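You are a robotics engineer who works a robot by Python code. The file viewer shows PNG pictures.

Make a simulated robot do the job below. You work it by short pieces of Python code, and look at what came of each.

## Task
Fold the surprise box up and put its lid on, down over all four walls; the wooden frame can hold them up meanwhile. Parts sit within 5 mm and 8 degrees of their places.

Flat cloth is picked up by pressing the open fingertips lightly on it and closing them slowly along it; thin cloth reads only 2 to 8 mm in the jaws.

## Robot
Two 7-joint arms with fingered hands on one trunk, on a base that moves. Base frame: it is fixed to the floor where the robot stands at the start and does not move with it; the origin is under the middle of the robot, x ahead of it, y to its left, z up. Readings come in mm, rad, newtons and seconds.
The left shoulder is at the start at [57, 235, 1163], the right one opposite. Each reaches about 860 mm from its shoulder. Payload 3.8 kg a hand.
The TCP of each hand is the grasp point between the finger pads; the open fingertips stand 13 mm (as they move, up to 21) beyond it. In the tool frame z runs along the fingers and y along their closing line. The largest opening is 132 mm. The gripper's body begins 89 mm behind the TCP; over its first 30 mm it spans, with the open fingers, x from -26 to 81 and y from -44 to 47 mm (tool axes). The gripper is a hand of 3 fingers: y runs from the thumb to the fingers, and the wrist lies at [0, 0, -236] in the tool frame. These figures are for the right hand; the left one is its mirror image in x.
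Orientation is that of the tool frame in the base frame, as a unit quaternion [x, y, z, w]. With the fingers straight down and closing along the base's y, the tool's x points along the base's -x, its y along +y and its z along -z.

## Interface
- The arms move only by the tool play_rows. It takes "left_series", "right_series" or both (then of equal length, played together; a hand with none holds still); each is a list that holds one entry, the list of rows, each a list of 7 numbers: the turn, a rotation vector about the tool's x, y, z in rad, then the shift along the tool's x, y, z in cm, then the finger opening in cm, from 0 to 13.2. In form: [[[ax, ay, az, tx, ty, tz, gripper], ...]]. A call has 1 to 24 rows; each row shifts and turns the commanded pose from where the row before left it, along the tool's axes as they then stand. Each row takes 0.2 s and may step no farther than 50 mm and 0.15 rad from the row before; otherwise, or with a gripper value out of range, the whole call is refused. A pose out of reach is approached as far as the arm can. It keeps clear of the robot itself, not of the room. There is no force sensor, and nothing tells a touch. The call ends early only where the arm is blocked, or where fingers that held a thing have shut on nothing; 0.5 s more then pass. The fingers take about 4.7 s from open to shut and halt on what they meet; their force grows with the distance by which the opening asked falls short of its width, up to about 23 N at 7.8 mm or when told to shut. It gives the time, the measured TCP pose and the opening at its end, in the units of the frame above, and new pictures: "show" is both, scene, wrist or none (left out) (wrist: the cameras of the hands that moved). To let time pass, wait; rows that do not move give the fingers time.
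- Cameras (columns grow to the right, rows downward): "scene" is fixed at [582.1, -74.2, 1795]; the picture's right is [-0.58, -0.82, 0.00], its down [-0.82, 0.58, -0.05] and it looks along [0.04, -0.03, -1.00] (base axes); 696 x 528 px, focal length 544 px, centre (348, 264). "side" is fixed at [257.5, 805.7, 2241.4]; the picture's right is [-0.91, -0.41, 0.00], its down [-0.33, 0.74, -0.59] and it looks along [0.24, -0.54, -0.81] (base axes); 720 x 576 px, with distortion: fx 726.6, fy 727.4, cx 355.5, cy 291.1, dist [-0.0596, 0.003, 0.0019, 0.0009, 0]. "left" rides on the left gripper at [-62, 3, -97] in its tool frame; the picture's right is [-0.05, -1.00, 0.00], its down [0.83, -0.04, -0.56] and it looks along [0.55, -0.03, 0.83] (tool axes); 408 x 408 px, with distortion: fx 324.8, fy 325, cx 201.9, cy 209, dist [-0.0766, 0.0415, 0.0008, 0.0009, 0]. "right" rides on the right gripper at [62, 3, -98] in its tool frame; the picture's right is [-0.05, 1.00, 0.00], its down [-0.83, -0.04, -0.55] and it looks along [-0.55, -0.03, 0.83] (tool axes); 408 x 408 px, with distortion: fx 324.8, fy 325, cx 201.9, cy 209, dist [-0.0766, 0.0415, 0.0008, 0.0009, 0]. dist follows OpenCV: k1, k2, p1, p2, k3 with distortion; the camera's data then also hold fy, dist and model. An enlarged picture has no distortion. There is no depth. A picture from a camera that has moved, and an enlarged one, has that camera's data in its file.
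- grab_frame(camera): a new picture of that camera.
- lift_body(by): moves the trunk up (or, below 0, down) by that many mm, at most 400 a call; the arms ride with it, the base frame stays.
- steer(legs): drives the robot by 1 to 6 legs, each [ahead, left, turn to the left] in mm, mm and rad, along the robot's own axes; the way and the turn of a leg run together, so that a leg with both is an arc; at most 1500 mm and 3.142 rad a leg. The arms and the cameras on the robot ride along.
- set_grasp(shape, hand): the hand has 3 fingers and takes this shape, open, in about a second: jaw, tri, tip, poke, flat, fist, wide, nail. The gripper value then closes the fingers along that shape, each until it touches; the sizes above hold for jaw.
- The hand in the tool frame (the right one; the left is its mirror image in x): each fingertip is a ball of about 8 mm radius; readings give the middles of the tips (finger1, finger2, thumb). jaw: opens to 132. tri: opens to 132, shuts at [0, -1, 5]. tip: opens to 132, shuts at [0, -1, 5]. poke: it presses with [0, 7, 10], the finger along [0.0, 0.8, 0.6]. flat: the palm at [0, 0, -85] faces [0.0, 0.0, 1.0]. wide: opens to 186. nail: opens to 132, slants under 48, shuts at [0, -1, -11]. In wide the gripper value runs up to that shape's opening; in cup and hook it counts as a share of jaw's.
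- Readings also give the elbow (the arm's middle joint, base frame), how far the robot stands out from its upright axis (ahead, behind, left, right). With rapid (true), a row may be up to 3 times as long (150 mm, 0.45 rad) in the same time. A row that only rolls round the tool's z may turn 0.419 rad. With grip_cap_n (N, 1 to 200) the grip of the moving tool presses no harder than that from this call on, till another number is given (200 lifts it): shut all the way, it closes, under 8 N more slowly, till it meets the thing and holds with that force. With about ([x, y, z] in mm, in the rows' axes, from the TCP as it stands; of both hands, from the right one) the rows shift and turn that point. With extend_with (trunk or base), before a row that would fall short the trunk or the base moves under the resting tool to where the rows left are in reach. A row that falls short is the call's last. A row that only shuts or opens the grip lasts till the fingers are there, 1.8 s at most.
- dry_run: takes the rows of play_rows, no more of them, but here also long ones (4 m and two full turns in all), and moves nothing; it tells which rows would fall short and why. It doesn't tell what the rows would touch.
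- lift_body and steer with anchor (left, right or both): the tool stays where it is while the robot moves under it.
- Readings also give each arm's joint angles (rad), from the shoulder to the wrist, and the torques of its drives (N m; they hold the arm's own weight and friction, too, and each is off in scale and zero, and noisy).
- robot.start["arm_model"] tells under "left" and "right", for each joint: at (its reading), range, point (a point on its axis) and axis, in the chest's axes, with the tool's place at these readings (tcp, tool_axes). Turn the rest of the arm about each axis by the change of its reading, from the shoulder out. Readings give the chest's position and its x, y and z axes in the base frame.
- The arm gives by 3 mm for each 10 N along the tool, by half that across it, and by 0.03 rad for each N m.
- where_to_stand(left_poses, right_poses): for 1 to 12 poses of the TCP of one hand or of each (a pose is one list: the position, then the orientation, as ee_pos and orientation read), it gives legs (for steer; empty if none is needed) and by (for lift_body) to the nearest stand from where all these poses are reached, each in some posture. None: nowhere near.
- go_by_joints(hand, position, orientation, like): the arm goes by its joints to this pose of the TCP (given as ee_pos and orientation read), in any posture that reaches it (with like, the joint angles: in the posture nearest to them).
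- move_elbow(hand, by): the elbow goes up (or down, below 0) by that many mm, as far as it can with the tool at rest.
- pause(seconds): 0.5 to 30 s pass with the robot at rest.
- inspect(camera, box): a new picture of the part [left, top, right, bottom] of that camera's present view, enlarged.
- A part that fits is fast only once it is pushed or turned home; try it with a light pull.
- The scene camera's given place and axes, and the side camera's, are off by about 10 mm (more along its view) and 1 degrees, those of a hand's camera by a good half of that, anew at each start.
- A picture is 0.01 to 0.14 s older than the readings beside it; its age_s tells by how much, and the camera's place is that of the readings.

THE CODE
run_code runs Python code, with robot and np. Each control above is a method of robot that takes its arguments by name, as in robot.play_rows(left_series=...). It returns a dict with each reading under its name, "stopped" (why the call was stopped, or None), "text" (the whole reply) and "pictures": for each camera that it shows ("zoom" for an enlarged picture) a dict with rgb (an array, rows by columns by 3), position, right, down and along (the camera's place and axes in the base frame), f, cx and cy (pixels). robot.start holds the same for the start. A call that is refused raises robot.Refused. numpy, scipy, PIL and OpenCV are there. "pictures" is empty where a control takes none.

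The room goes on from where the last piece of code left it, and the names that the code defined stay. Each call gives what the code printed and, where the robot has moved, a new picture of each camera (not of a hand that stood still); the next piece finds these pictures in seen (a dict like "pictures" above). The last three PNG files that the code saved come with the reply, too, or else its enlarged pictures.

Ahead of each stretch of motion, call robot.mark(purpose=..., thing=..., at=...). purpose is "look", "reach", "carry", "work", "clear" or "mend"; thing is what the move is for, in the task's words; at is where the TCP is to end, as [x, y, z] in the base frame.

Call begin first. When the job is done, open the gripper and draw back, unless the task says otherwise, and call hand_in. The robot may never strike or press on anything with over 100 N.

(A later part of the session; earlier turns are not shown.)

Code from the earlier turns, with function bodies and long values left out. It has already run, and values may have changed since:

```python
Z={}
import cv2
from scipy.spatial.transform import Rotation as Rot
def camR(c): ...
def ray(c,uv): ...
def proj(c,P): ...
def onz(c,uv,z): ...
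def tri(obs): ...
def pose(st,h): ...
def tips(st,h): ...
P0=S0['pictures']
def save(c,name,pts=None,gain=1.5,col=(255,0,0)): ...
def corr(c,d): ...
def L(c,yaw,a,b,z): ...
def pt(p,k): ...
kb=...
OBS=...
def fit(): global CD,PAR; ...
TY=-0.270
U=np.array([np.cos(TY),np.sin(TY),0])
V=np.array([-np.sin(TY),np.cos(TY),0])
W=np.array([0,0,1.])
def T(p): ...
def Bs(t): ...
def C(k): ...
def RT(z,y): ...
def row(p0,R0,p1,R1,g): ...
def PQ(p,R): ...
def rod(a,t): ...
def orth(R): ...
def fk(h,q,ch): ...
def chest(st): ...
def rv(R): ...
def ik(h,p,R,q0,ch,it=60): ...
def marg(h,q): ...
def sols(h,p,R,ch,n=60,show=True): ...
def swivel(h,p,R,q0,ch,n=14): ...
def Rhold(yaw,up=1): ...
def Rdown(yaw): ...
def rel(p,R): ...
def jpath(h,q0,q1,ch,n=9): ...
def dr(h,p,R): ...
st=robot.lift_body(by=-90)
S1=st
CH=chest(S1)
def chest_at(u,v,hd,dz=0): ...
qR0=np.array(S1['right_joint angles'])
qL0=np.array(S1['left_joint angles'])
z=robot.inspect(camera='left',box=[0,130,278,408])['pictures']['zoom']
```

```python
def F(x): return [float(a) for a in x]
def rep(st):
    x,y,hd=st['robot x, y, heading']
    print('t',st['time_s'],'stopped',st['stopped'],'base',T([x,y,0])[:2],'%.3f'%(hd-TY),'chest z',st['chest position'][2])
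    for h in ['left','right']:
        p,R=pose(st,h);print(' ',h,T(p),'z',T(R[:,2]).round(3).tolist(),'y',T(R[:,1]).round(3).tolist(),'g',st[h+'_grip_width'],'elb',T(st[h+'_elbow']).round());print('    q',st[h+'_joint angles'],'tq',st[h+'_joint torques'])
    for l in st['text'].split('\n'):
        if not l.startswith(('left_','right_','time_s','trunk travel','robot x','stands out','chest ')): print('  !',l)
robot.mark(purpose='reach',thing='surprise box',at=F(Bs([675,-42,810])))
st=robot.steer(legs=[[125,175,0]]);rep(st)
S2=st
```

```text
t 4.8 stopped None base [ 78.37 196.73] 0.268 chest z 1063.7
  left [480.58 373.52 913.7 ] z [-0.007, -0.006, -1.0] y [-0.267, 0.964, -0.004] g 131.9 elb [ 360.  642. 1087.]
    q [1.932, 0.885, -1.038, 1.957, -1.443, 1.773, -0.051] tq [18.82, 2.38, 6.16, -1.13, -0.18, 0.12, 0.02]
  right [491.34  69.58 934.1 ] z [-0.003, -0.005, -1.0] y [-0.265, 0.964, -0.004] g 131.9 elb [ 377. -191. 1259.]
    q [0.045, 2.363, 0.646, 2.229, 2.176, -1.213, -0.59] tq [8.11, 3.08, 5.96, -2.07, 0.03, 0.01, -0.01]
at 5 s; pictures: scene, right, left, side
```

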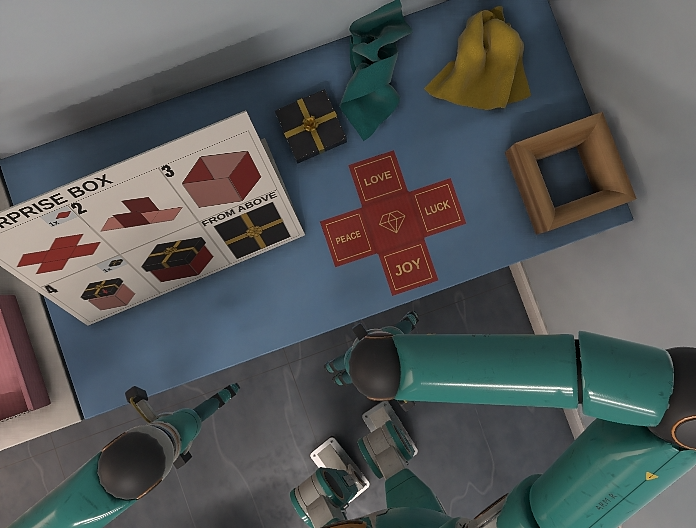

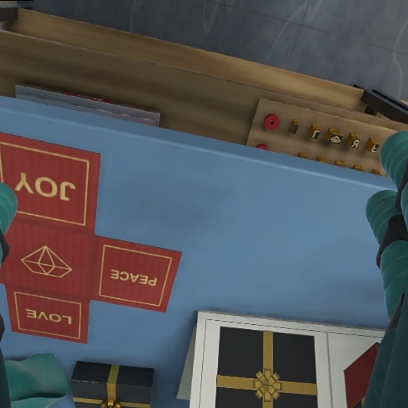

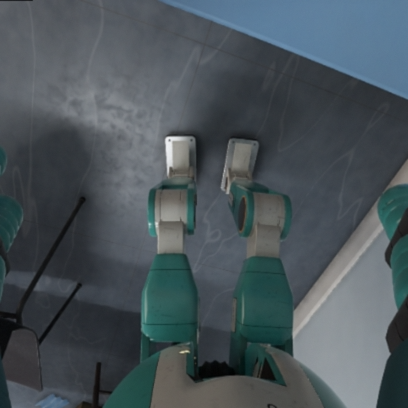

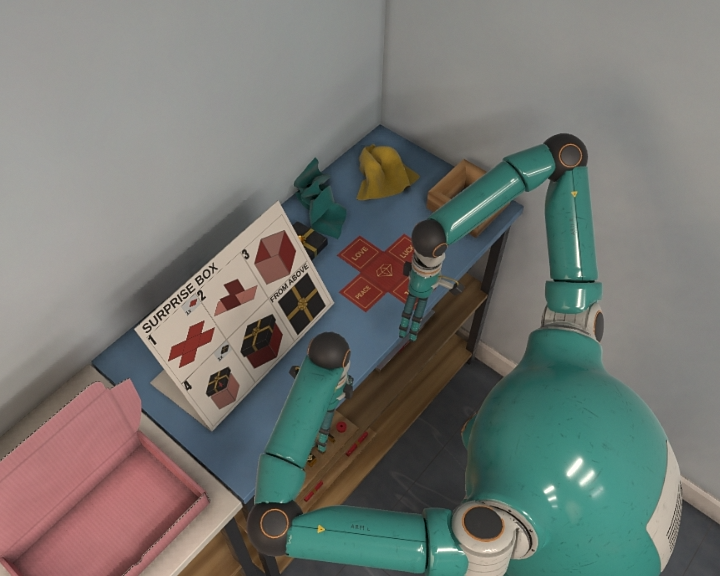

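```python
Z['r_blank2']=robot.inspect(camera='right',box=[0,128,280,408])['pictures']['zoom']
def up(c,s):
    c=dict(c);c['rgb']=cv2.resize(c['rgb'],None,fx=s,fy=s,interpolation=cv2.INTER_CUBIC)
    c['f']*=s;c['cx']=(c['cx']+.5)*s-.5;c['cy']=(c['cy']+.5)*s-.5
    if 'fy' in c:c['fy']*=s
    return c
Z['r_blank2u']=up(Z['r_blank2'],2)
keys=[('B',a,b) for a,b in kb.values()]+[(o,a,b) for o in ['Lt','Lb'] for a in (1,-1) for b in (1,-1)]
save(C('r_blank2u'),'a.png',[pt(PAR,k) for k in keys],col=(0,255,0))
for k in keys: print(k,proj(C('r_blank2u'),pt(PAR,k)))
ch2=chest(S2);ST=(225,200,-.55);chF=chest_at(*ST)
def toNow(p,R): return ch2[0]+ch2[1]@chF[1].T@(Bs(p)-chF[0]),ch2[1]@chF[1].T@R
pR,RR=toNow([560,-120,1000],Rdown(0));pL,RL=toNow([440,-110,800],Rhold(-.95))
s=swivel('right',pR,RR,[2.3,.9,-1.6,1.8,1.9,-1.4,-.8],ch2);qR=max(s,key=lambda q:marg('right',q));print(qR);jpath('right',qR0,qR,ch2)
s=swivel('left',pL,RL,[.5,.2,-1.1,2,-1.1,-.8,1.1],ch2);qL=max(s,key=lambda q:marg('left',q)-.2*abs(q[0]-.5));print(qL);jpath('left',qL0,qL,ch2)
print(robot.dry_run(left_series=[[row(*pose(S2,'left'),pL,RL,50)]])['text'])
```

```text
('B', 2, 1) [[257.67 619.11]]
('B', 2, -1) [[ 36.55 586.37]]
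('B', 1, -2) [[-230.89  407.61]]
('B', -1, -2) [[-304.04  195.65]]
('B', -2, -1) [[-48.67  -2.1 ]]
('B', -2, 1) [[297.25  74.8 ]]
('B', -1, 2) [[532.04 354.95]]
('B', 1, 2) [[484.89 526.12]]
('Lt', 1, 1) [[432.96 849.54]]
('Lt', 1, -1) [[226.45 833.76]]
('Lt', -1, 1) [[444.92 743.95]]
('Lt', -1, -1) [[209.65 723.94]]
('Lb', 1, 1) [[440.25 796.19]]
('Lb', 1, -1) [[243.04 780.26]]
('Lb', -1, 1) [[452.58 688.84]]
('Lb', -1, -1) [[229.29 668.84]]
[ 2.46  1.09 -1.51  1.84  2.04 -1.57 -0.86]
0.00 tcp [491.  70. 935.] z [-0. -0. -1.] y [-0.27  0.96 -0.  ] wr [ 491.   71. 1171.] elb [ 378. -191. 1261.]
0.12 tcp [525.  36. 962.] z [ 0.06  0.11 -0.99] y [-0.14  0.99  0.1 ] wr [ 510.   11. 1197.] elb [ 351. -239. 1237.]
0.25 tcp [546.  21. 972.] z [ 0.07  0.24 -0.97] y [-0.08  0.97  0.23] wr [ 528.  -36. 1201.] elb [ 345. -272. 1195.]
0.38 tcp [559.  31. 970.] z [ 0.04  0.36 -0.93] y [-0.09  0.93  0.35] wr [ 550.  -54. 1191.] elb [ 363. -283. 1150.]
0.50 tcp [566.  65. 966.] z [-0.04  0.43 -0.9 ] y [-0.17  0.88  0.43] wr [ 574.  -37. 1179.] elb [ 399. -272. 1116.]
0.62 tcp [564. 114. 966.] z [-0.12  0.44 -0.89] y [-0.3   0.84  0.45] wr [ 593.   12. 1177.] elb [ 445. -238. 1104.]
0.75 tcp [554. 165. 971.] z [-0.17  0.35 -0.92] y [-0.46  0.8   0.39] wr [ 595.   82. 1189.] elb [ 485. -188. 1120.]
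0.88 tcp [543. 204. 982.] z [-0.14  0.2  -0.97] y [-0.62  0.75  0.24] wr [ 576.  158. 1211.] elb [ 508. -129. 1163.]
1.00 tcp [ 540.  226. 1001.] z [ 0.  0. -1.] y [-0.73  0.68  0.  ] wr [ 540.  226. 1237.] elb [ 503.  -71. 1224.]
[ 0.75  0.14 -1.4   1.96 -1.22 -1.3   1.25]
0.00 tcp [478. 373. 914.] z [-0.01 -0.01 -1.  ] y [-0.27  0.96 -0.  ] wr [ 480.  375. 1150.] elb [ 360.  641. 1086.]
0.12 tcp [457. 268. 857.] z [-0.11 -0.37 -0.92] y [-0.42  0.86 -0.3 ] wr [ 483.  356. 1074.] elb [ 367.  628. 1031.]
0.25 tcp [430. 172. 837.] z [-0.18 -0.69 -0.7 ] y [-0.66  0.61 -0.44] wr [ 471.  336. 1002.] elb [363. 613. 975.]
0.38 tcp [413.  97. 848.] z [-0.14 -0.91 -0.38] y [-0.88  0.29 -0.38] wr [446. 313. 938.] elb [349. 596. 920.]
0.50 tcp [415.  52. 871.] z [ 0.02 -1.   -0.05] y [-0.99 -0.02 -0.11] wr [409. 288. 883.] elb [326. 575. 869.]
0.62 tcp [434.  41. 888.] z [ 0.29 -0.94  0.2 ] y [-0.93 -0.23  0.27] wr [365. 262. 841.] elb [293. 552. 824.]
0.75 tcp [457.  58. 884.] z [ 0.6  -0.74  0.3 ] y [-0.69 -0.3   0.65] wr [315. 234. 814.] elb [254. 525. 786.]
0.88 tcp [469.  97. 853.] z [ 0.86 -0.46  0.22] y [-0.35 -0.21  0.91] wr [265. 205. 800.] elb [210. 496. 758.]
1.00 tcp [451. 145. 801.] z [ 0.99 -0.13  0.  ] y [-0. -0.  1.] wr [217. 176. 801.] elb [164. 464. 739.]
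left hand would fall short: row 1 (row 1: the arm would meet the robot's body; short by 107.0 mm and 0.977 rad; another posture of the arm reaches the last pose; with extend_with the robot looks for a place from which the rows are in reach)
left fingertips at the last pose, as now bent (base frame): [[472.0, 8.0, 874.0], [482.0, 30.0, 874.0], [476.0, 20.0, 725.0]]
at 5 s; pictures: scene, side, a.png
```

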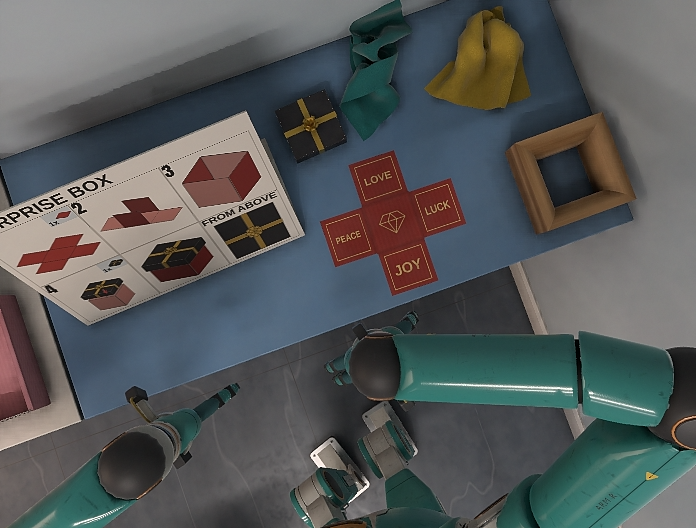

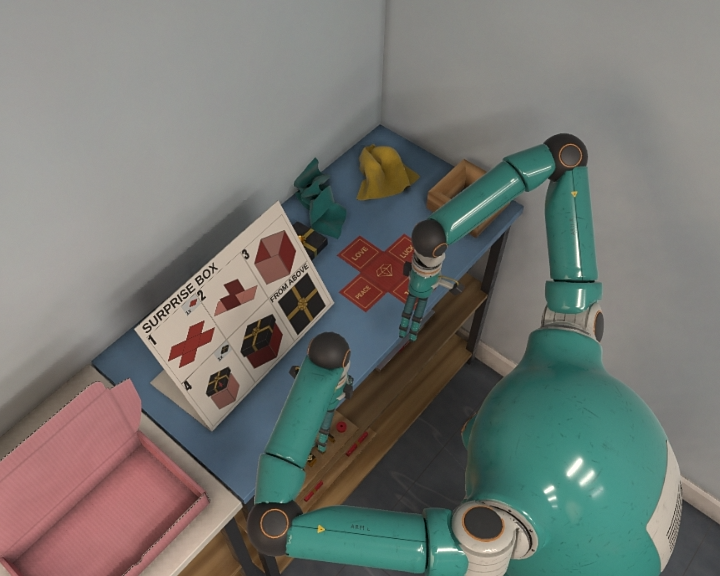

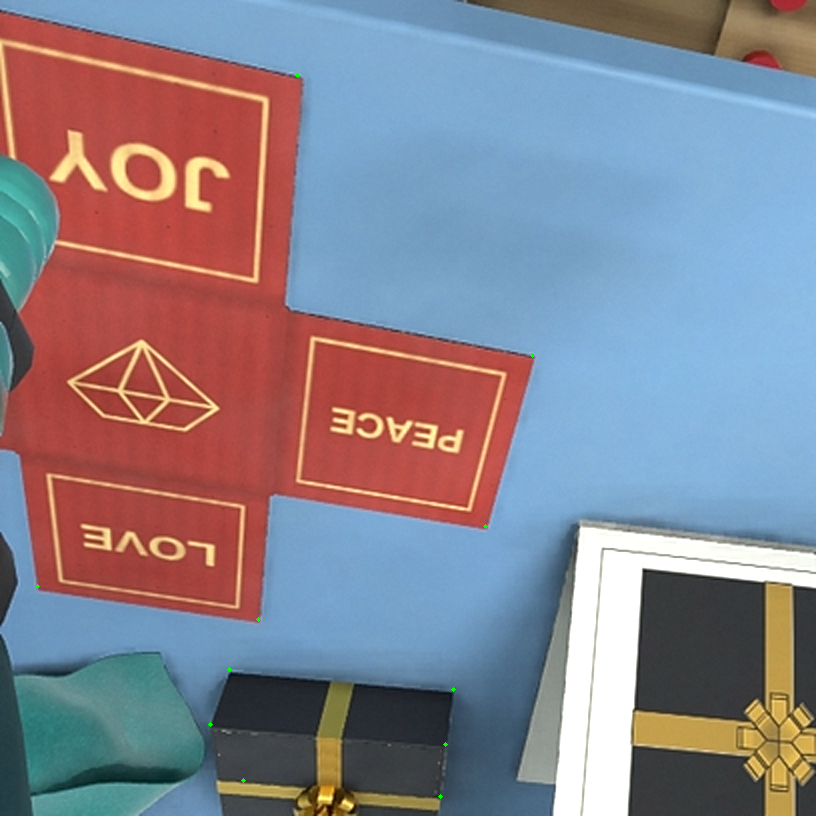

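```python
for k,uv in {('B',-2,1):(303,77),('B',-1,2):(535,356),('B',1,2):(487,528),('B',2,1):(260,622),('B',2,-1):(37,589),('Lb',-1,1):(453,691),('Lb',-1,-1):(229,671),('Lt',-1,1):(447,743),('Lt',-1,-1):(211,724)}.items(): OBS.append(('right','r_blank2u',k,uv,1.5))
x0=PAR;fit()
pR,RR=toNow([505,-200,1000],Rdown(0));pL,RL=toNow([435,-125,806],Rhold(-.95))
s=swivel('right',pR,RR,[2.3,.9,-1.6,1.8,1.9,-1.4,-.8],ch2);qR=max(s,key=lambda q:marg('right',q));print(qR);jpath('right',qR0,qR,ch2,5)
s=swivel('left',pL,RL,[.5,.2,-1.1,2,-1.1,-.8,1.1],ch2);qL=max(s,key=lambda q:marg('left',q)-.2*abs(q[0]-.6));print(qL);jpath('left',qL0,qL,ch2,9)
def Q(R): return F(Rot.from_matrix(R).as_quat())
robot.mark(purpose='reach',thing='surprise box',at=F(pR))
st=robot.go_by_joints(hand='right',position=F(pR),orientation=Q(RR),like=F(qR));rep(st)
if not st['stopped']:
    robot.mark(purpose='reach',thing='surprise box',at=F(pL))
    st=robot.go_by_joints(hand='left',position=F(pL),orientation=Q(RL),like=F(qL));rep(st)
```

```text
zt 802.580±2.108; bx 636.391±0.990; by -219.650±1.217; byaw -0.298±0.002; bw 43.935±0.117; bl 125.123±0.188; fx 523.348±1.128; fy -516.253±1.399; fyaw -0.274±0.002; fo 80.168±0.201; fi 46.252±0.561; fh 61.420±0.543; lx 863.491±1.213; ly -199.023±1.394; lyaw -0.204±0.002; ls 49.051±0.115; lh 24.016±0.280
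scene [ 8.12  0.49 11.01] [ 0.19 -0.17  0.28]
side [0.36 3.18 1.18] [-0.4   0.03 -0.4 ]
right [3.78 3.29 1.53] [ 0.26 -0.15  0.17]
left [0. 0. 0.] [0. 0. 0.]
rms 0.6555763919081589
r_blank1 ('B', 1, 2) [-2.47 -0.94]
[ 2.54  1.36 -1.68  1.95  2.06 -1.56 -1.05]
0.00 tcp [491.  70. 935.] z [-0. -0. -1.] y [-0.27  0.96 -0.  ] wr [ 491.   71. 1171.] elb [ 378. -191. 1261.]
0.25 tcp [539.  11. 971.] z [ 0.08  0.17 -0.98] y [-0.13  0.98  0.16] wr [ 521.  -29. 1203.] elb [ 337. -265. 1214.]
0.50 tcp [557.  31. 965.] z [ 0.    0.34 -0.94] y [-0.23  0.92  0.33] wr [ 556.  -48. 1188.] elb [ 372. -280. 1148.]
0.75 tcp [558.  98. 968.] z [-0.1   0.29 -0.95] y [-0.5   0.81  0.3 ] wr [ 582.   29. 1193.] elb [ 442. -231. 1145.]
1.00 tcp [ 561.  131. 1001.] z [ 0.  0. -1.] y [-0.73  0.68  0.  ] wr [ 561.  131. 1237.] elb [ 466. -153. 1227.]
[ 0.78  0.09 -1.39  1.92 -1.2  -1.31  1.24]
0.00 tcp [478. 373. 914.] z [-0.01 -0.01 -1.  ] y [-0.27  0.96 -0.  ] wr [ 480.  375. 1150.] elb [ 360.  641. 1086.]
0.12 tcp [457. 265. 858.] z [-0.11 -0.38 -0.92] y [-0.42  0.86 -0.3 ] wr [ 484.  354. 1075.] elb [ 368.  626. 1032.]
0.25 tcp [431. 167. 841.] z [-0.18 -0.7  -0.69] y [-0.65  0.61 -0.45] wr [ 473.  332. 1004.] elb [366. 610. 976.]
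0.38 tcp [415.  90. 853.] z [-0.14 -0.92 -0.37] y [-0.88  0.29 -0.38] wr [449. 307. 940.] elb [353. 590. 921.]
0.50 tcp [418.  45. 877.] z [ 0.02 -1.   -0.04] y [-0.99 -0.02 -0.12] wr [413. 281. 887.] elb [330. 568. 870.]
0.62 tcp [438.  32. 895.] z [ 0.29 -0.93  0.21] y [-0.93 -0.23  0.27] wr [369. 252. 846.] elb [299. 542. 825.]
0.75 tcp [463.  48. 890.] z [ 0.6  -0.74  0.3 ] y [-0.7  -0.3   0.65] wr [321. 223. 818.] elb [261. 514. 788.]
0.88 tcp [475.  85. 859.] z [ 0.86 -0.45  0.23] y [-0.35 -0.21  0.91] wr [272. 192. 806.] elb [219. 483. 760.]
1.00 tcp [459. 132. 807.] z [ 0.99 -0.13  0.  ] y [-0. -0.  1.] wr [224. 162. 807.] elb [174. 450. 742.]
t 9.9 stopped None base [ 78.52 197.29] 0.268 chest z 1064.0
  left [479.97 374.6  914.  ] z [-0.007, -0.006, -1.0] y [-0.267, 0.964, -0.004] g 131.9 elb [ 360.  642. 1087.]
    q [1.932, 0.885, -1.038, 1.957, -1.443, 1.773, -0.051] tq [19.03, 3.01, 6.51, -1.06, -0.05, 0.16, 0.05]
  right [ 561.85  132.36 1000.8 ] z [0.004, 0.005, -1.0] y [-0.729, 0.685, 0.0] g 131.9 elb [ 470. -154. 1218.]
    q [2.475, 1.37, -1.585, 1.958, 2.037, -1.588, -1.031] tq [12.95, -0.31, 7.86, -1.59, 0.04, -0.16, 0.04]
Traceback (most recent call last):
  File "code20", line 12, in <module>
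    st=robot.go_by_joints(hand='left',position=F(pL),orientation=Q(RL),like=F(qL));rep(st)
Refused: it found no way there; nothing moved
at 10 s; pictures: scene, right, side
```

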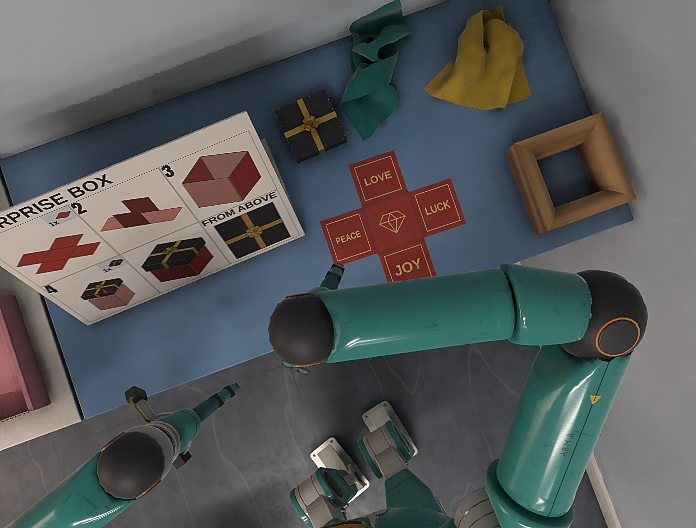

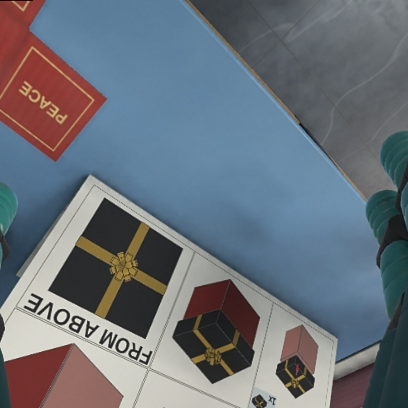

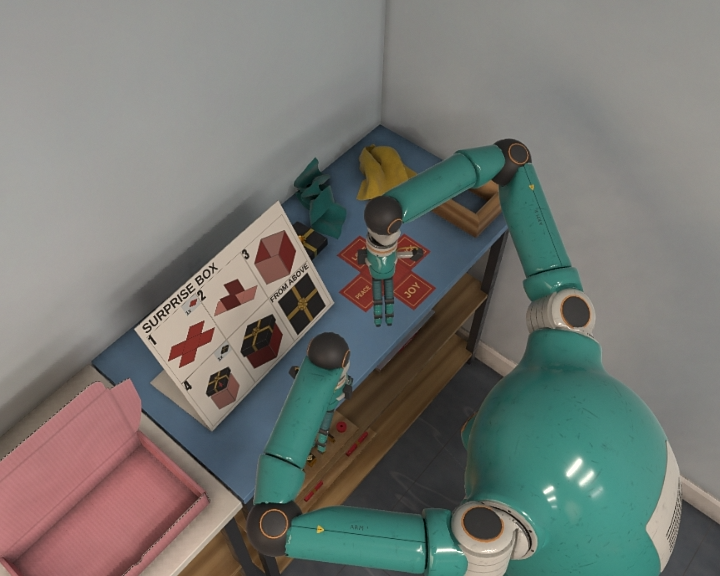

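```python
S3=st;ch2=chest(S3)
pl,Rl=pose(S3,'left')
def rowsof(ps,g):
    g=g if hasattr(g,'__len__') else [g]*(len(ps)-1)
    return [F(row(*ps[i],*ps[i+1],g[i])) for i in range(len(ps)-1)]
def dry(h,ps,g=50):
    return robot.dry_run(**{h+'_series':[rowsof(ps,g)]})['text'].split('\n')[0][:260]
for tp,yaw in [([435,-125,806],-.95),([460,-125,806],-1.0),([503,-125,806],-1.0),([480,-110,900],-1.0),([460,-110,806],-1.15)]:
    p,R=toNow(tp,Rhold(yaw))
    s=swivel('left',p,R,[.5,.2,-1.1,2,-1.1,-.8,1.1],ch2);q=max(s,key=lambda q:marg('left',q)-.3*abs(q[0]-.8))
    print(tp,T(p),q)
    print('  straight',dry('left',[(pl,Rl),(p,R)]))
    print('  joint',dry('left',[(pl,Rl)]+[fk('left',qL0+(q-qL0)*t,ch2)[:2] for t in np.linspace(0,1,13)[1:]]))
```

```text
[435, -125, 806] [459.23 132.14 807.03] [ 0.78  0.09 -1.39  1.92 -1.2  -1.31  1.24]
  straight left hand would fall short: row 1 (row 1: the arm would meet the robot's body; short by 105.0 mm and 0.925 rad; another posture of the arm reaches the last pose; with extend_with the robot looks for a place from which the rows are in reach)
  joint every row is in reach
[460, -125, 806] [476.31 150.39 807.03] [ 0.82  0.19 -1.36  1.98 -1.12 -1.25  1.26]
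  straight left hand would fall short: row 1 (row 1: the arm would meet the robot's body; short by 99.0 mm and 0.942 rad; another posture of the arm reaches the last pose; with extend_with the robot looks for a place from which the rows are in reach)
  joint every row is in reach
[503, -125, 806] [505.68 181.8  807.04] [ 0.76  0.24 -1.21  2.   -1.09 -1.08  1.22]
  straight left hand would fall short: row 1 (row 1: the arm would meet the robot's body; short by 79.0 mm and 0.855 rad; another posture of the arm reaches the last pose; with extend_with the robot looks for a place from which the rows are in reach)
  joint every row is in reach
[480, -110, 900] [479.05 175.2  901.05] [ 0.8   0.14 -1.2   2.25 -0.95 -1.28  0.9 ]
  straight left hand would fall short: row 1 (row 1: the arm would meet the robot's body; short by 71.0 mm and 0.855 rad; the last pose is in reach with the trunk moved by 100.0 mm; with extend_with the robot looks for a place from which the rows are in reach)
  joint left hand would fall short: row 11, 12 (row 11: the arm would meet the robot's body; short by 38.0 mm and 0.279 rad; the last pose is in reach with the trunk moved by 100.0 mm; with extend_with the robot looks for a place from which the rows are in reach)
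[460, -110, 806] [465.35 160.64 807.04] [ 0.85  0.33 -1.37  2.09 -1.04 -1.13  1.28]
  straight left hand would fall short: row 1 (row 1: the arm would meet the robot's body; short by 104.0 mm and 1.065 rad; another posture of the arm reaches the last pose; with extend_with the robot looks for a place from which the rows are in reach)
  joint every row is in reach
at 10 s; pictures: scene, side
```

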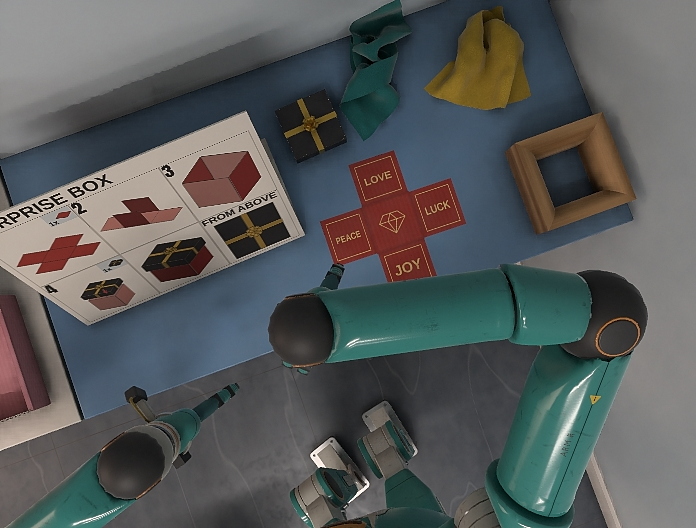

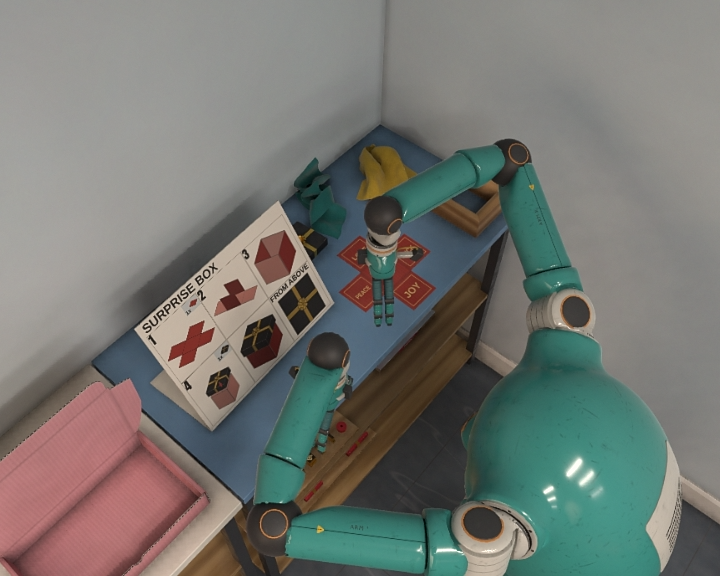

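```python
def interp(a,b,t,off=0):
    R=a[1]@Rot.from_rotvec(Rot.from_matrix(a[1].T@b[1]).as_rotvec()*t).as_matrix()
    o=np.array([0,0,off]);return (a[0]+a[1]@o)*(1-t)+(b[0]+b[1]@o)*t-R@o,R
end=toNow([445,-115,806],Rhold(-1.0))
later=[toNow([503,-135,804],Rhold(-1.0)),toNow([520,-160,880],Rhold(-1.0)),toNow([538,-330,940],rod(U,-.4)@Rhold(-1.0)),toNow([538,-358,868],Rhold(-1.0)),toNow([538,-358,874],rod(V,.3)@Rhold(-1.0)),toNow([480,-280,874],Rhold(-1.0))]
for off in [-100,-160,-236]:
    ps=[interp((pl,Rl),end,t,off) for t in np.linspace(0,1,9)]
    print(off,dry('left',ps+later))
    print([T(p).round().tolist() for p,R in ps])
    print('  max u',max(T(p+R@np.array(c))[0] for p,R in ps for c in [(0,-84,13),(21,82,13),(-21,82,13),(-81,0,-97)] if (p+R@np.array(c))[2]<850))
```

```text
-100 left hand would fall short: row 5, 6, 7, 8, 9, 10, 11 (row 5: the arm would meet the robot's body; short by 5.0 mm and 0.035 rad; another posture of the arm reaches the last pose; with extend_with the robot looks for a place from which the rows are in reach)
[[480.0, 375.0, 914.0], [482.0, 363.0, 890.0], [485.0, 348.0, 872.0], [489.0, 327.0, 858.0], [491.0, 301.0, 847.0], [490.0, 269.0, 837.0], [485.0, 232.0, 829.0], [474.0, 191.0, 819.0], [459.0, 146.0, 807.0]]
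  max u 483.86610536359615
-160 left hand would fall short: row 6, 7, 8, 9, 10, 11 (row 6: the arm would meet the robot's body; short by 39.0 mm and 0.279 rad; another posture of the arm reaches the last pose; with extend_with the robot looks for a place from which the rows are in reach)
[[480.0, 375.0, 914.0], [484.0, 374.0, 884.0], [491.0, 366.0, 863.0], [499.0, 350.0, 848.0], [503.0, 325.0, 838.0], [504.0, 291.0, 832.0], [497.0, 249.0, 826.0], [482.0, 200.0, 818.0], [459.0, 146.0, 807.0]]
  max u 492.021067158014
-236 left hand would fall short: row 8 (row 8: the arm would meet the robot's body; short by 54.0 mm and 0.227 rad; another posture of the arm reaches the last pose; with extend_with the robot looks for a place from which the rows are in reach)
[[480.0, 375.0, 914.0], [487.0, 387.0, 877.0], [499.0, 389.0, 851.0], [511.0, 379.0, 835.0], [520.0, 356.0, 827.0], [521.0, 320.0, 824.0], [513.0, 271.0, 822.0], [492.0, 212.0, 817.0], [459.0, 146.0, 807.0]]
  max u 509.54399931408483
at 10 s; pictures: scene, side
```

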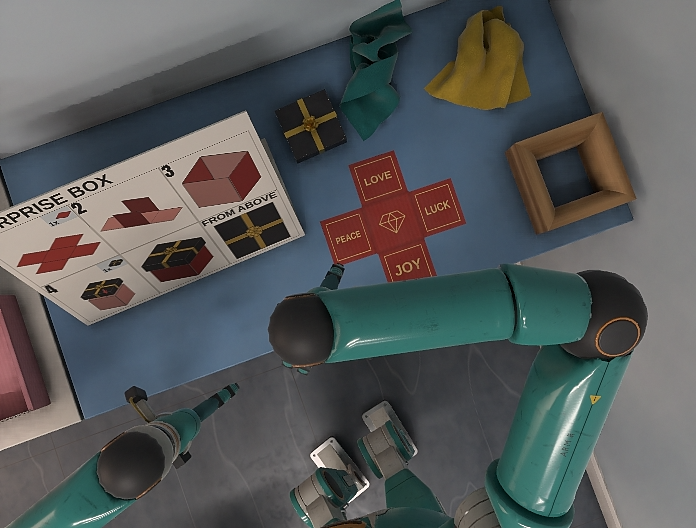

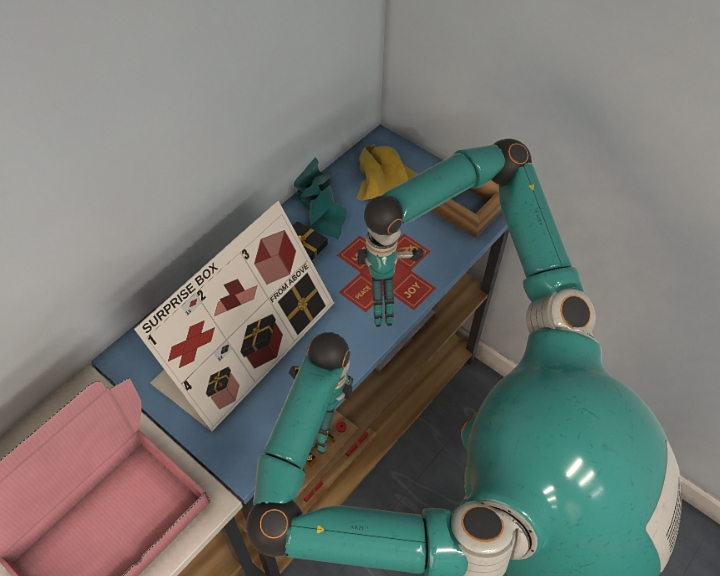

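```python
s=swivel('left',*end,[.5,.2,-1.1,2,-1.1,-.8,1.1],ch2);qL=max(s,key=lambda q:marg('left',q)-.3*abs(q[0]-.8))
def lp(t,w):
    if t<=0:return (pl,Rl)
    if t>=1:return end
    return interp(fk('left',qL0+(qL-qL0)*t,ch2)[:2],interp((pl,Rl),end,t,-236),w,-236)
for w in [0,.3,.5,.7]:
    ps=[lp(t,w) for t in np.linspace(0,1,13)]
    print(w,dry('left',ps+later))
    print([T(p).round().tolist() for p,R in ps[::2]])
    print('  max u',max(T(p+R@np.array(c))[0] for p,R in ps for c in [(0,-84,13),(21,82,13),(-21,82,13),(-81,0,-97)] if (p+R@np.array(c))[2]<830))
```

```text
0 every row is in reach
[[480.0, 375.0, 914.0], [446.0, 236.0, 849.0], [414.0, 123.0, 848.0], [412.0, 57.0, 879.0], [441.0, 48.0, 899.0], [470.0, 85.0, 874.0], [459.0, 146.0, 807.0]]
  max u 520.0486745051013
0.3 every row is in reach
[[480.0, 375.0, 914.0], [451.0, 283.0, 839.0], [399.0, 197.0, 789.0], [340.0, 119.0, 764.0], [519.0, 121.0, 939.0], [497.0, 131.0, 872.0], [459.0, 146.0, 807.0]]
  max u 530.3428906729056
0.5 left hand would fall short: row 7, 8, 9, 10, 11, 12, 13, 14 (row 7: the arm would meet the robot's body; short by 101.0 mm and 0.925 rad; another posture of the arm reaches the last pose; with extend_with the robot looks for a place from which the rows are in 
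[[480.0, 375.0, 914.0], [459.0, 315.0, 839.0], [415.0, 258.0, 772.0], [354.0, 205.0, 716.0], [552.0, 184.0, 930.0], [507.0, 163.0, 863.0], [459.0, 146.0, 807.0]]
  max u 558.1689159423988
0.7 left hand would fall short: row 12 (row 12: the arm would meet the robot's body; short by 34.0 mm and 0.035 rad; another posture of the arm reaches the last pose; with extend_with the robot looks for a place from which the rows are in reach)
[[480.0, 375.0, 914.0], [470.0, 346.0, 846.0], [446.0, 318.0, 781.0], [411.0, 291.0, 720.0], [560.0, 244.0, 897.0], [510.0, 193.0, 848.0], [459.0, 146.0, 807.0]]
  max u 572.8183369228609
at 10 s; pictures: scene, side
```

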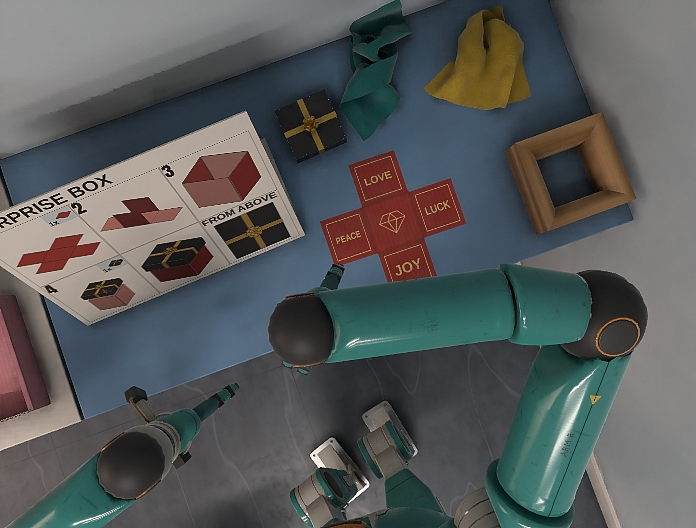

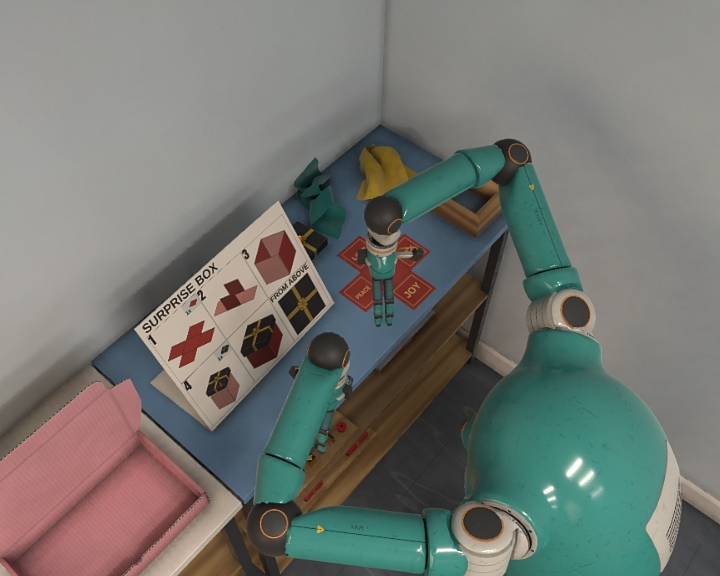

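```python
def resample(fn,dmax=48,amax=.146,n=None):
    ts=np.linspace(0,1,201);ps=[fn(t) for t in ts]
    c=np.r_[0,np.cumsum([max(np.linalg.norm(b[0]-a[0])/dmax,Rot.from_matrix(a[1].T@b[1]).magnitude()/amax) for a,b in zip(ps,ps[1:])])]
    n=n or int(np.ceil(c[-1]))
    return [fn(t) for t in np.interp(np.linspace(0,c[-1],n+1),c,ts)]
def lp2(t):
    p,R=fk('left',qL0+(qL-qL0)*t,ch2)[:2];p0,R0=fk('left',qL0,ch2)[:2]
    p=p+(pl-p0)*(1-t);p[2]-=35*np.exp(-((t-.68)/.2)**2)*min(1,(1-t)*6)
    return p,R
ps=resample(lp2,amax=.148);print(len(ps),[T(p).round().tolist() for p,R in ps[::3]])
rows=rowsof(ps,[max(40,132-5.5*(i+1)) for i in range(len(ps)-1)])
txt=dry('left',ps[::2]+[ps[-1]]+later);print(txt)
if txt.startswith('every'):
    robot.mark(purpose='reach',thing='surprise box',at=F(end[0]))
    for i in range(0,len(rows),24):
        st=robot.play_rows(left_series=[rows[i:i+24]])
        if st['stopped']:break
    rep(st)
```

```text
28 [[480.0, 375.0, 914.0], [456.0, 265.0, 857.0], [428.0, 173.0, 842.0], [412.0, 106.0, 850.0], [411.0, 64.0, 862.0], [424.0, 46.0, 865.0], [445.0, 50.0, 864.0], [465.0, 72.0, 860.0], [473.0, 106.0, 847.0], [459.0, 146.0, 807.0]]
left hand would fall short: row 14 (row 14: the arm would meet the robot's body; short by 6.0 mm and 0.035 rad; another posture of the arm reaches the last pose; with extend_with the robot looks for a place from which the rows are in reach)
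at 10 s; pictures: scene, side
```

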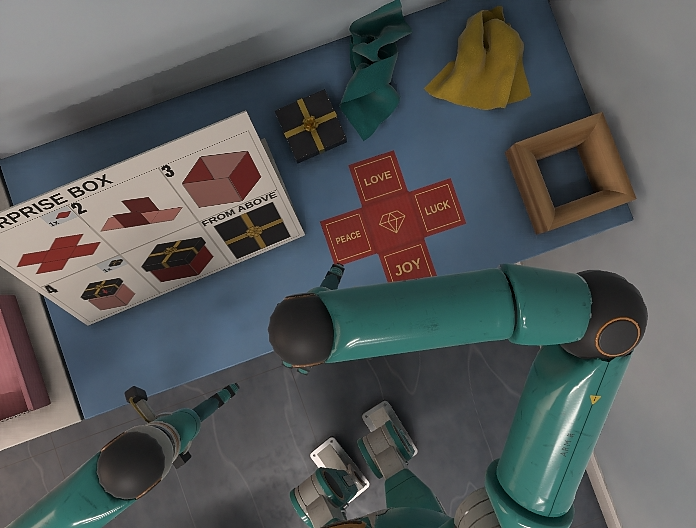

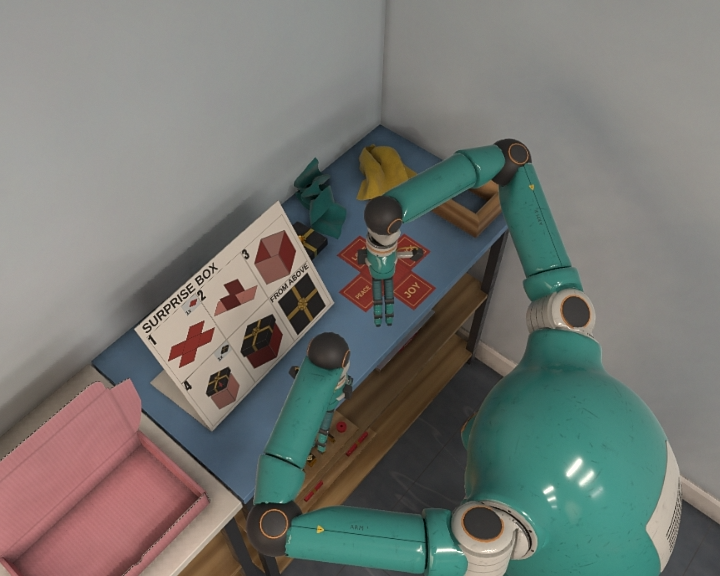

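```python
end=toNow([452,-135,802],Rhold(-1.0))
s=swivel('left',*end,[.5,.2,-1.1,2,-1.1,-.8,1.1],ch2);qL=max(s,key=lambda q:marg('left',q)-.3*abs(q[0]-.8))
ps=resample(lp2,amax=.146);print(len(ps),[T(p).round().tolist() for p,R in ps[::3]])
rows=rowsof(ps,[max(40,132-5.5*(i+1)) for i in range(len(ps)-1)])
txt=dry('left',ps[::2]+[ps[-1]]+later);print(txt)
if txt.startswith('every'):
    robot.mark(purpose='reach',thing='surprise box',at=F(end[0]))
    for i in range(0,len(rows),24):
        st=robot.play_rows(left_series=[rows[i:i+24]])
        if st['stopped']:break
    rep(st)
```

```text
29 [[480.0, 375.0, 914.0], [459.0, 268.0, 861.0], [436.0, 179.0, 846.0], [422.0, 111.0, 853.0], [422.0, 66.0, 865.0], [435.0, 44.0, 868.0], [456.0, 43.0, 865.0], [478.0, 59.0, 860.0], [491.0, 88.0, 850.0], [485.0, 125.0, 819.0]]
every row is in reach
t 16.5 stopped None base [ 78.52 197.29] 0.268 chest z 1063.8
  left [477.82 138.67 801.6 ] z [0.983, -0.182, 0.001] y [-0.001, 0.001, 1.0] g 39.3 elb [ 38. 387. 738.]
    q [0.293, -0.073, -1.023, 1.911, -1.374, -0.641, 1.04] tq [3.77, -6.3, -1.44, 5.92, -0.57, 0.7, -0.05]
  right [ 561.57  131.87 1001.3 ] z [0.004, 0.005, -1.0] y [-0.729, 0.685, 0.0] g 131.9 elb [ 471. -154. 1218.]
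    q [2.475, 1.372, -1.583, 1.96, 2.039, -1.59, -1.03] tq [12.6, -0.21, 7.8, -1.74, 0.07, -0.01, -0.02]
  ! left joints allow a turn about the tool's z of: [4.887, -0.175]
at 16 s; pictures: scene, left, side
```

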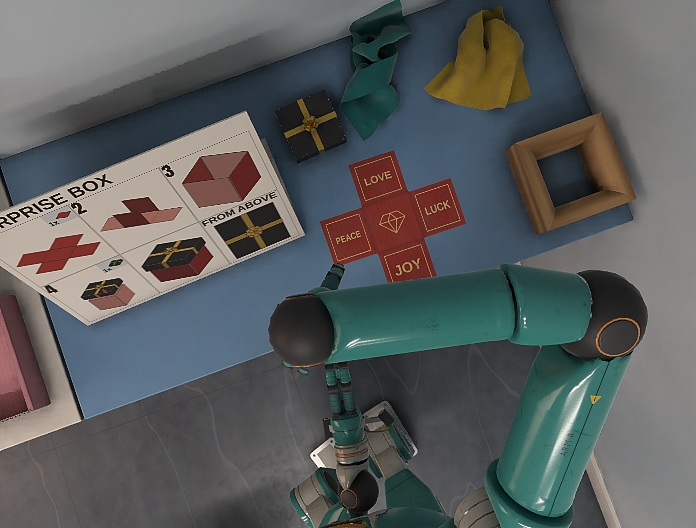

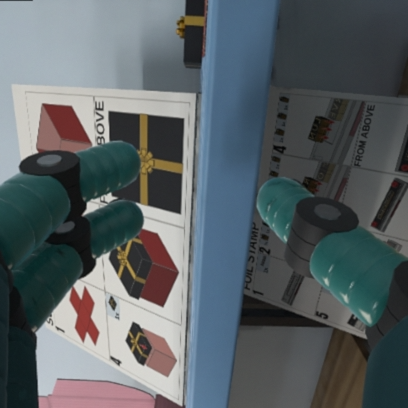

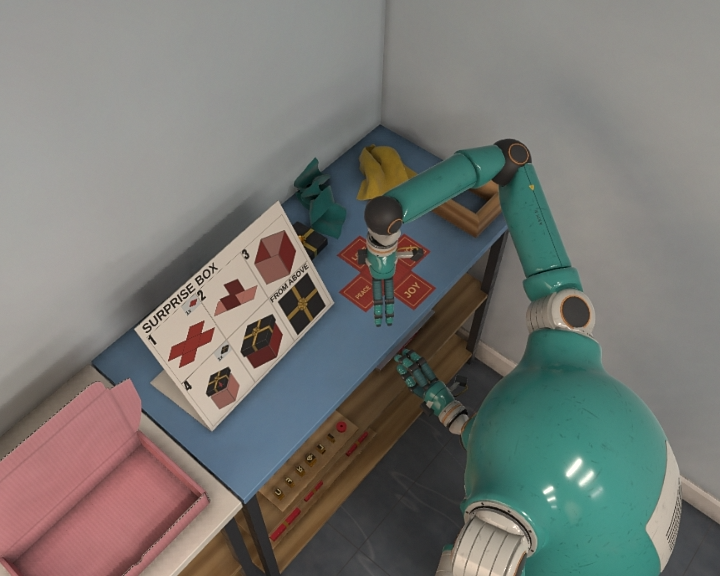

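```python
S4=st
Z['l_edge']=seen['left']
def leg(a,b):
    th=b[2]-a[2];D=np.array([b[0]-a[0],b[1]-a[1],0.]);d=rod(W,-a[2]-th/2)@D
    if abs(th)>1e-6:d*=(th/2)/np.sin(th/2)
    return F([d[0],d[1],th])
def stance(st):
    x,y,hd=st['robot x, y, heading'];return (*T([x,y,0])[:2],hd-TY)
legs=[leg(stance(st),(125,208,-.23)),leg((125,208,-.23),(222,200,-.55))];print(legs)
robot.mark(purpose='reach',thing='surprise box',at=F(Bs([452,-135,802])))
st=robot.steer(legs=legs);rep(st);S5=st
```

```text
[[47.16002935717599, 9.925585989718273, -0.498], [93.15463747516267, 29.6051575418145, -0.32000000000000006]]
t 20.2 stopped None base [220.21 204.96] -0.554 chest z 1063.9
  left [ 448.31 -134.08  801.5 ] z [0.542, -0.841, -0.006] y [0.004, -0.005, 1.0] g 39.3 elb [342. 354. 736.]
    q [0.332, -0.051, -1.047, 1.918, -1.34, -0.696, 1.038] tq [3.96, -5.39, -1.11, 6.41, -0.59, 0.74, 0.0]
  right [ 499.29 -199.45 1001.3 ] z [0.006, -0.001, -1.0] y [0.003, 1.0, -0.001] g 131.9 elb [ 230. -328. 1216.]
    q [2.475, 1.372, -1.583, 1.96, 2.037, -1.59, -1.03] tq [13.0, -0.7, 7.78, -1.69, 0.04, -0.09, 0.02]
at 20 s; pictures: scene, right, left, side
```

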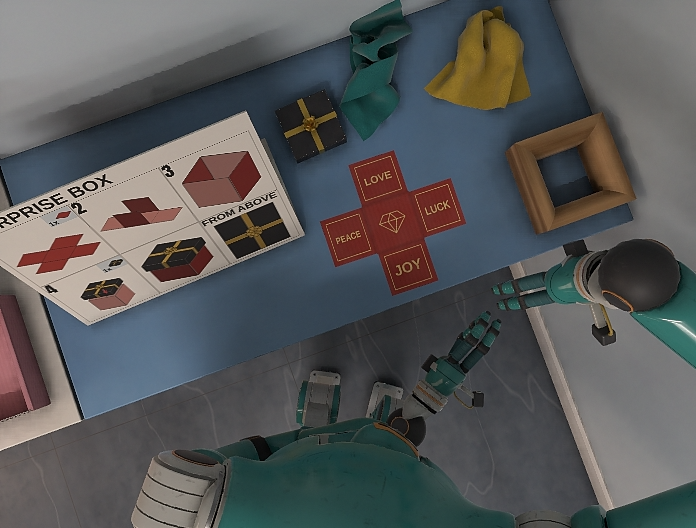

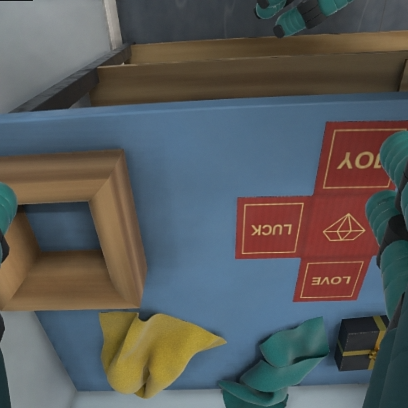

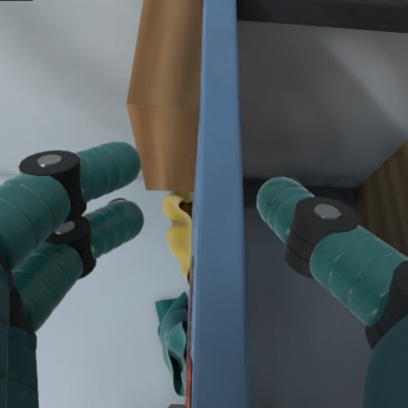

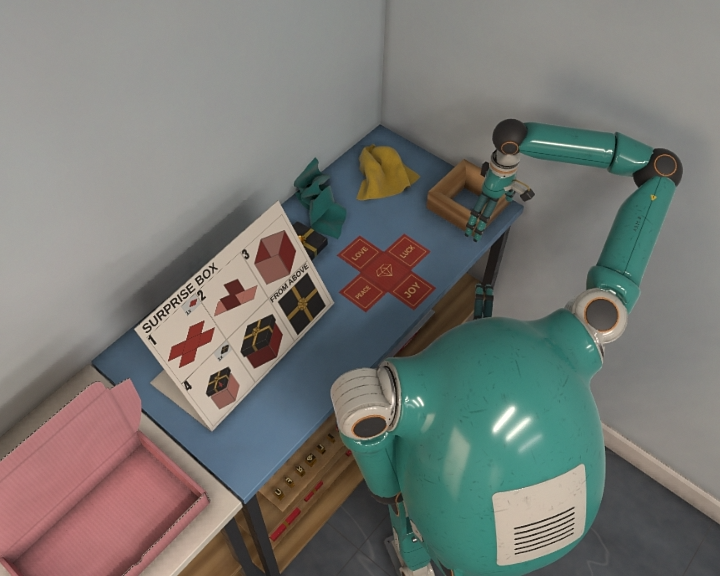

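```python
def zoom(cam,box,key=None,s=1):
    c=robot.inspect(camera=cam,box=[int(b) for b in box])['pictures']['zoom']
    if s!=1:c=up(c,s)
    if key:Z[key]=c
    return corr(c,CD[cam])
fkeys=[(o,a,b) for o in ['Ft','Fb','Fi'] for a in (1,-1) for b in (1,-1)]
allp=[pt(PAR,k) for k in keys+fkeys]
save(zoom('right',[0,130,200,330],'r_f5',2),'a.png',allp,col=(0,255,0))
save(zoom('right',[208,110,408,310],'r_b5',2),'b.png',allp,col=(0,255,0))
save(zoom('left',[60,60,330,330],'l_f5',2),'c.png',allp+list(tips(st,'left')),col=(255,0,0))
```

```text
at 20 s; pictures: a.png, b.png, c.png
```

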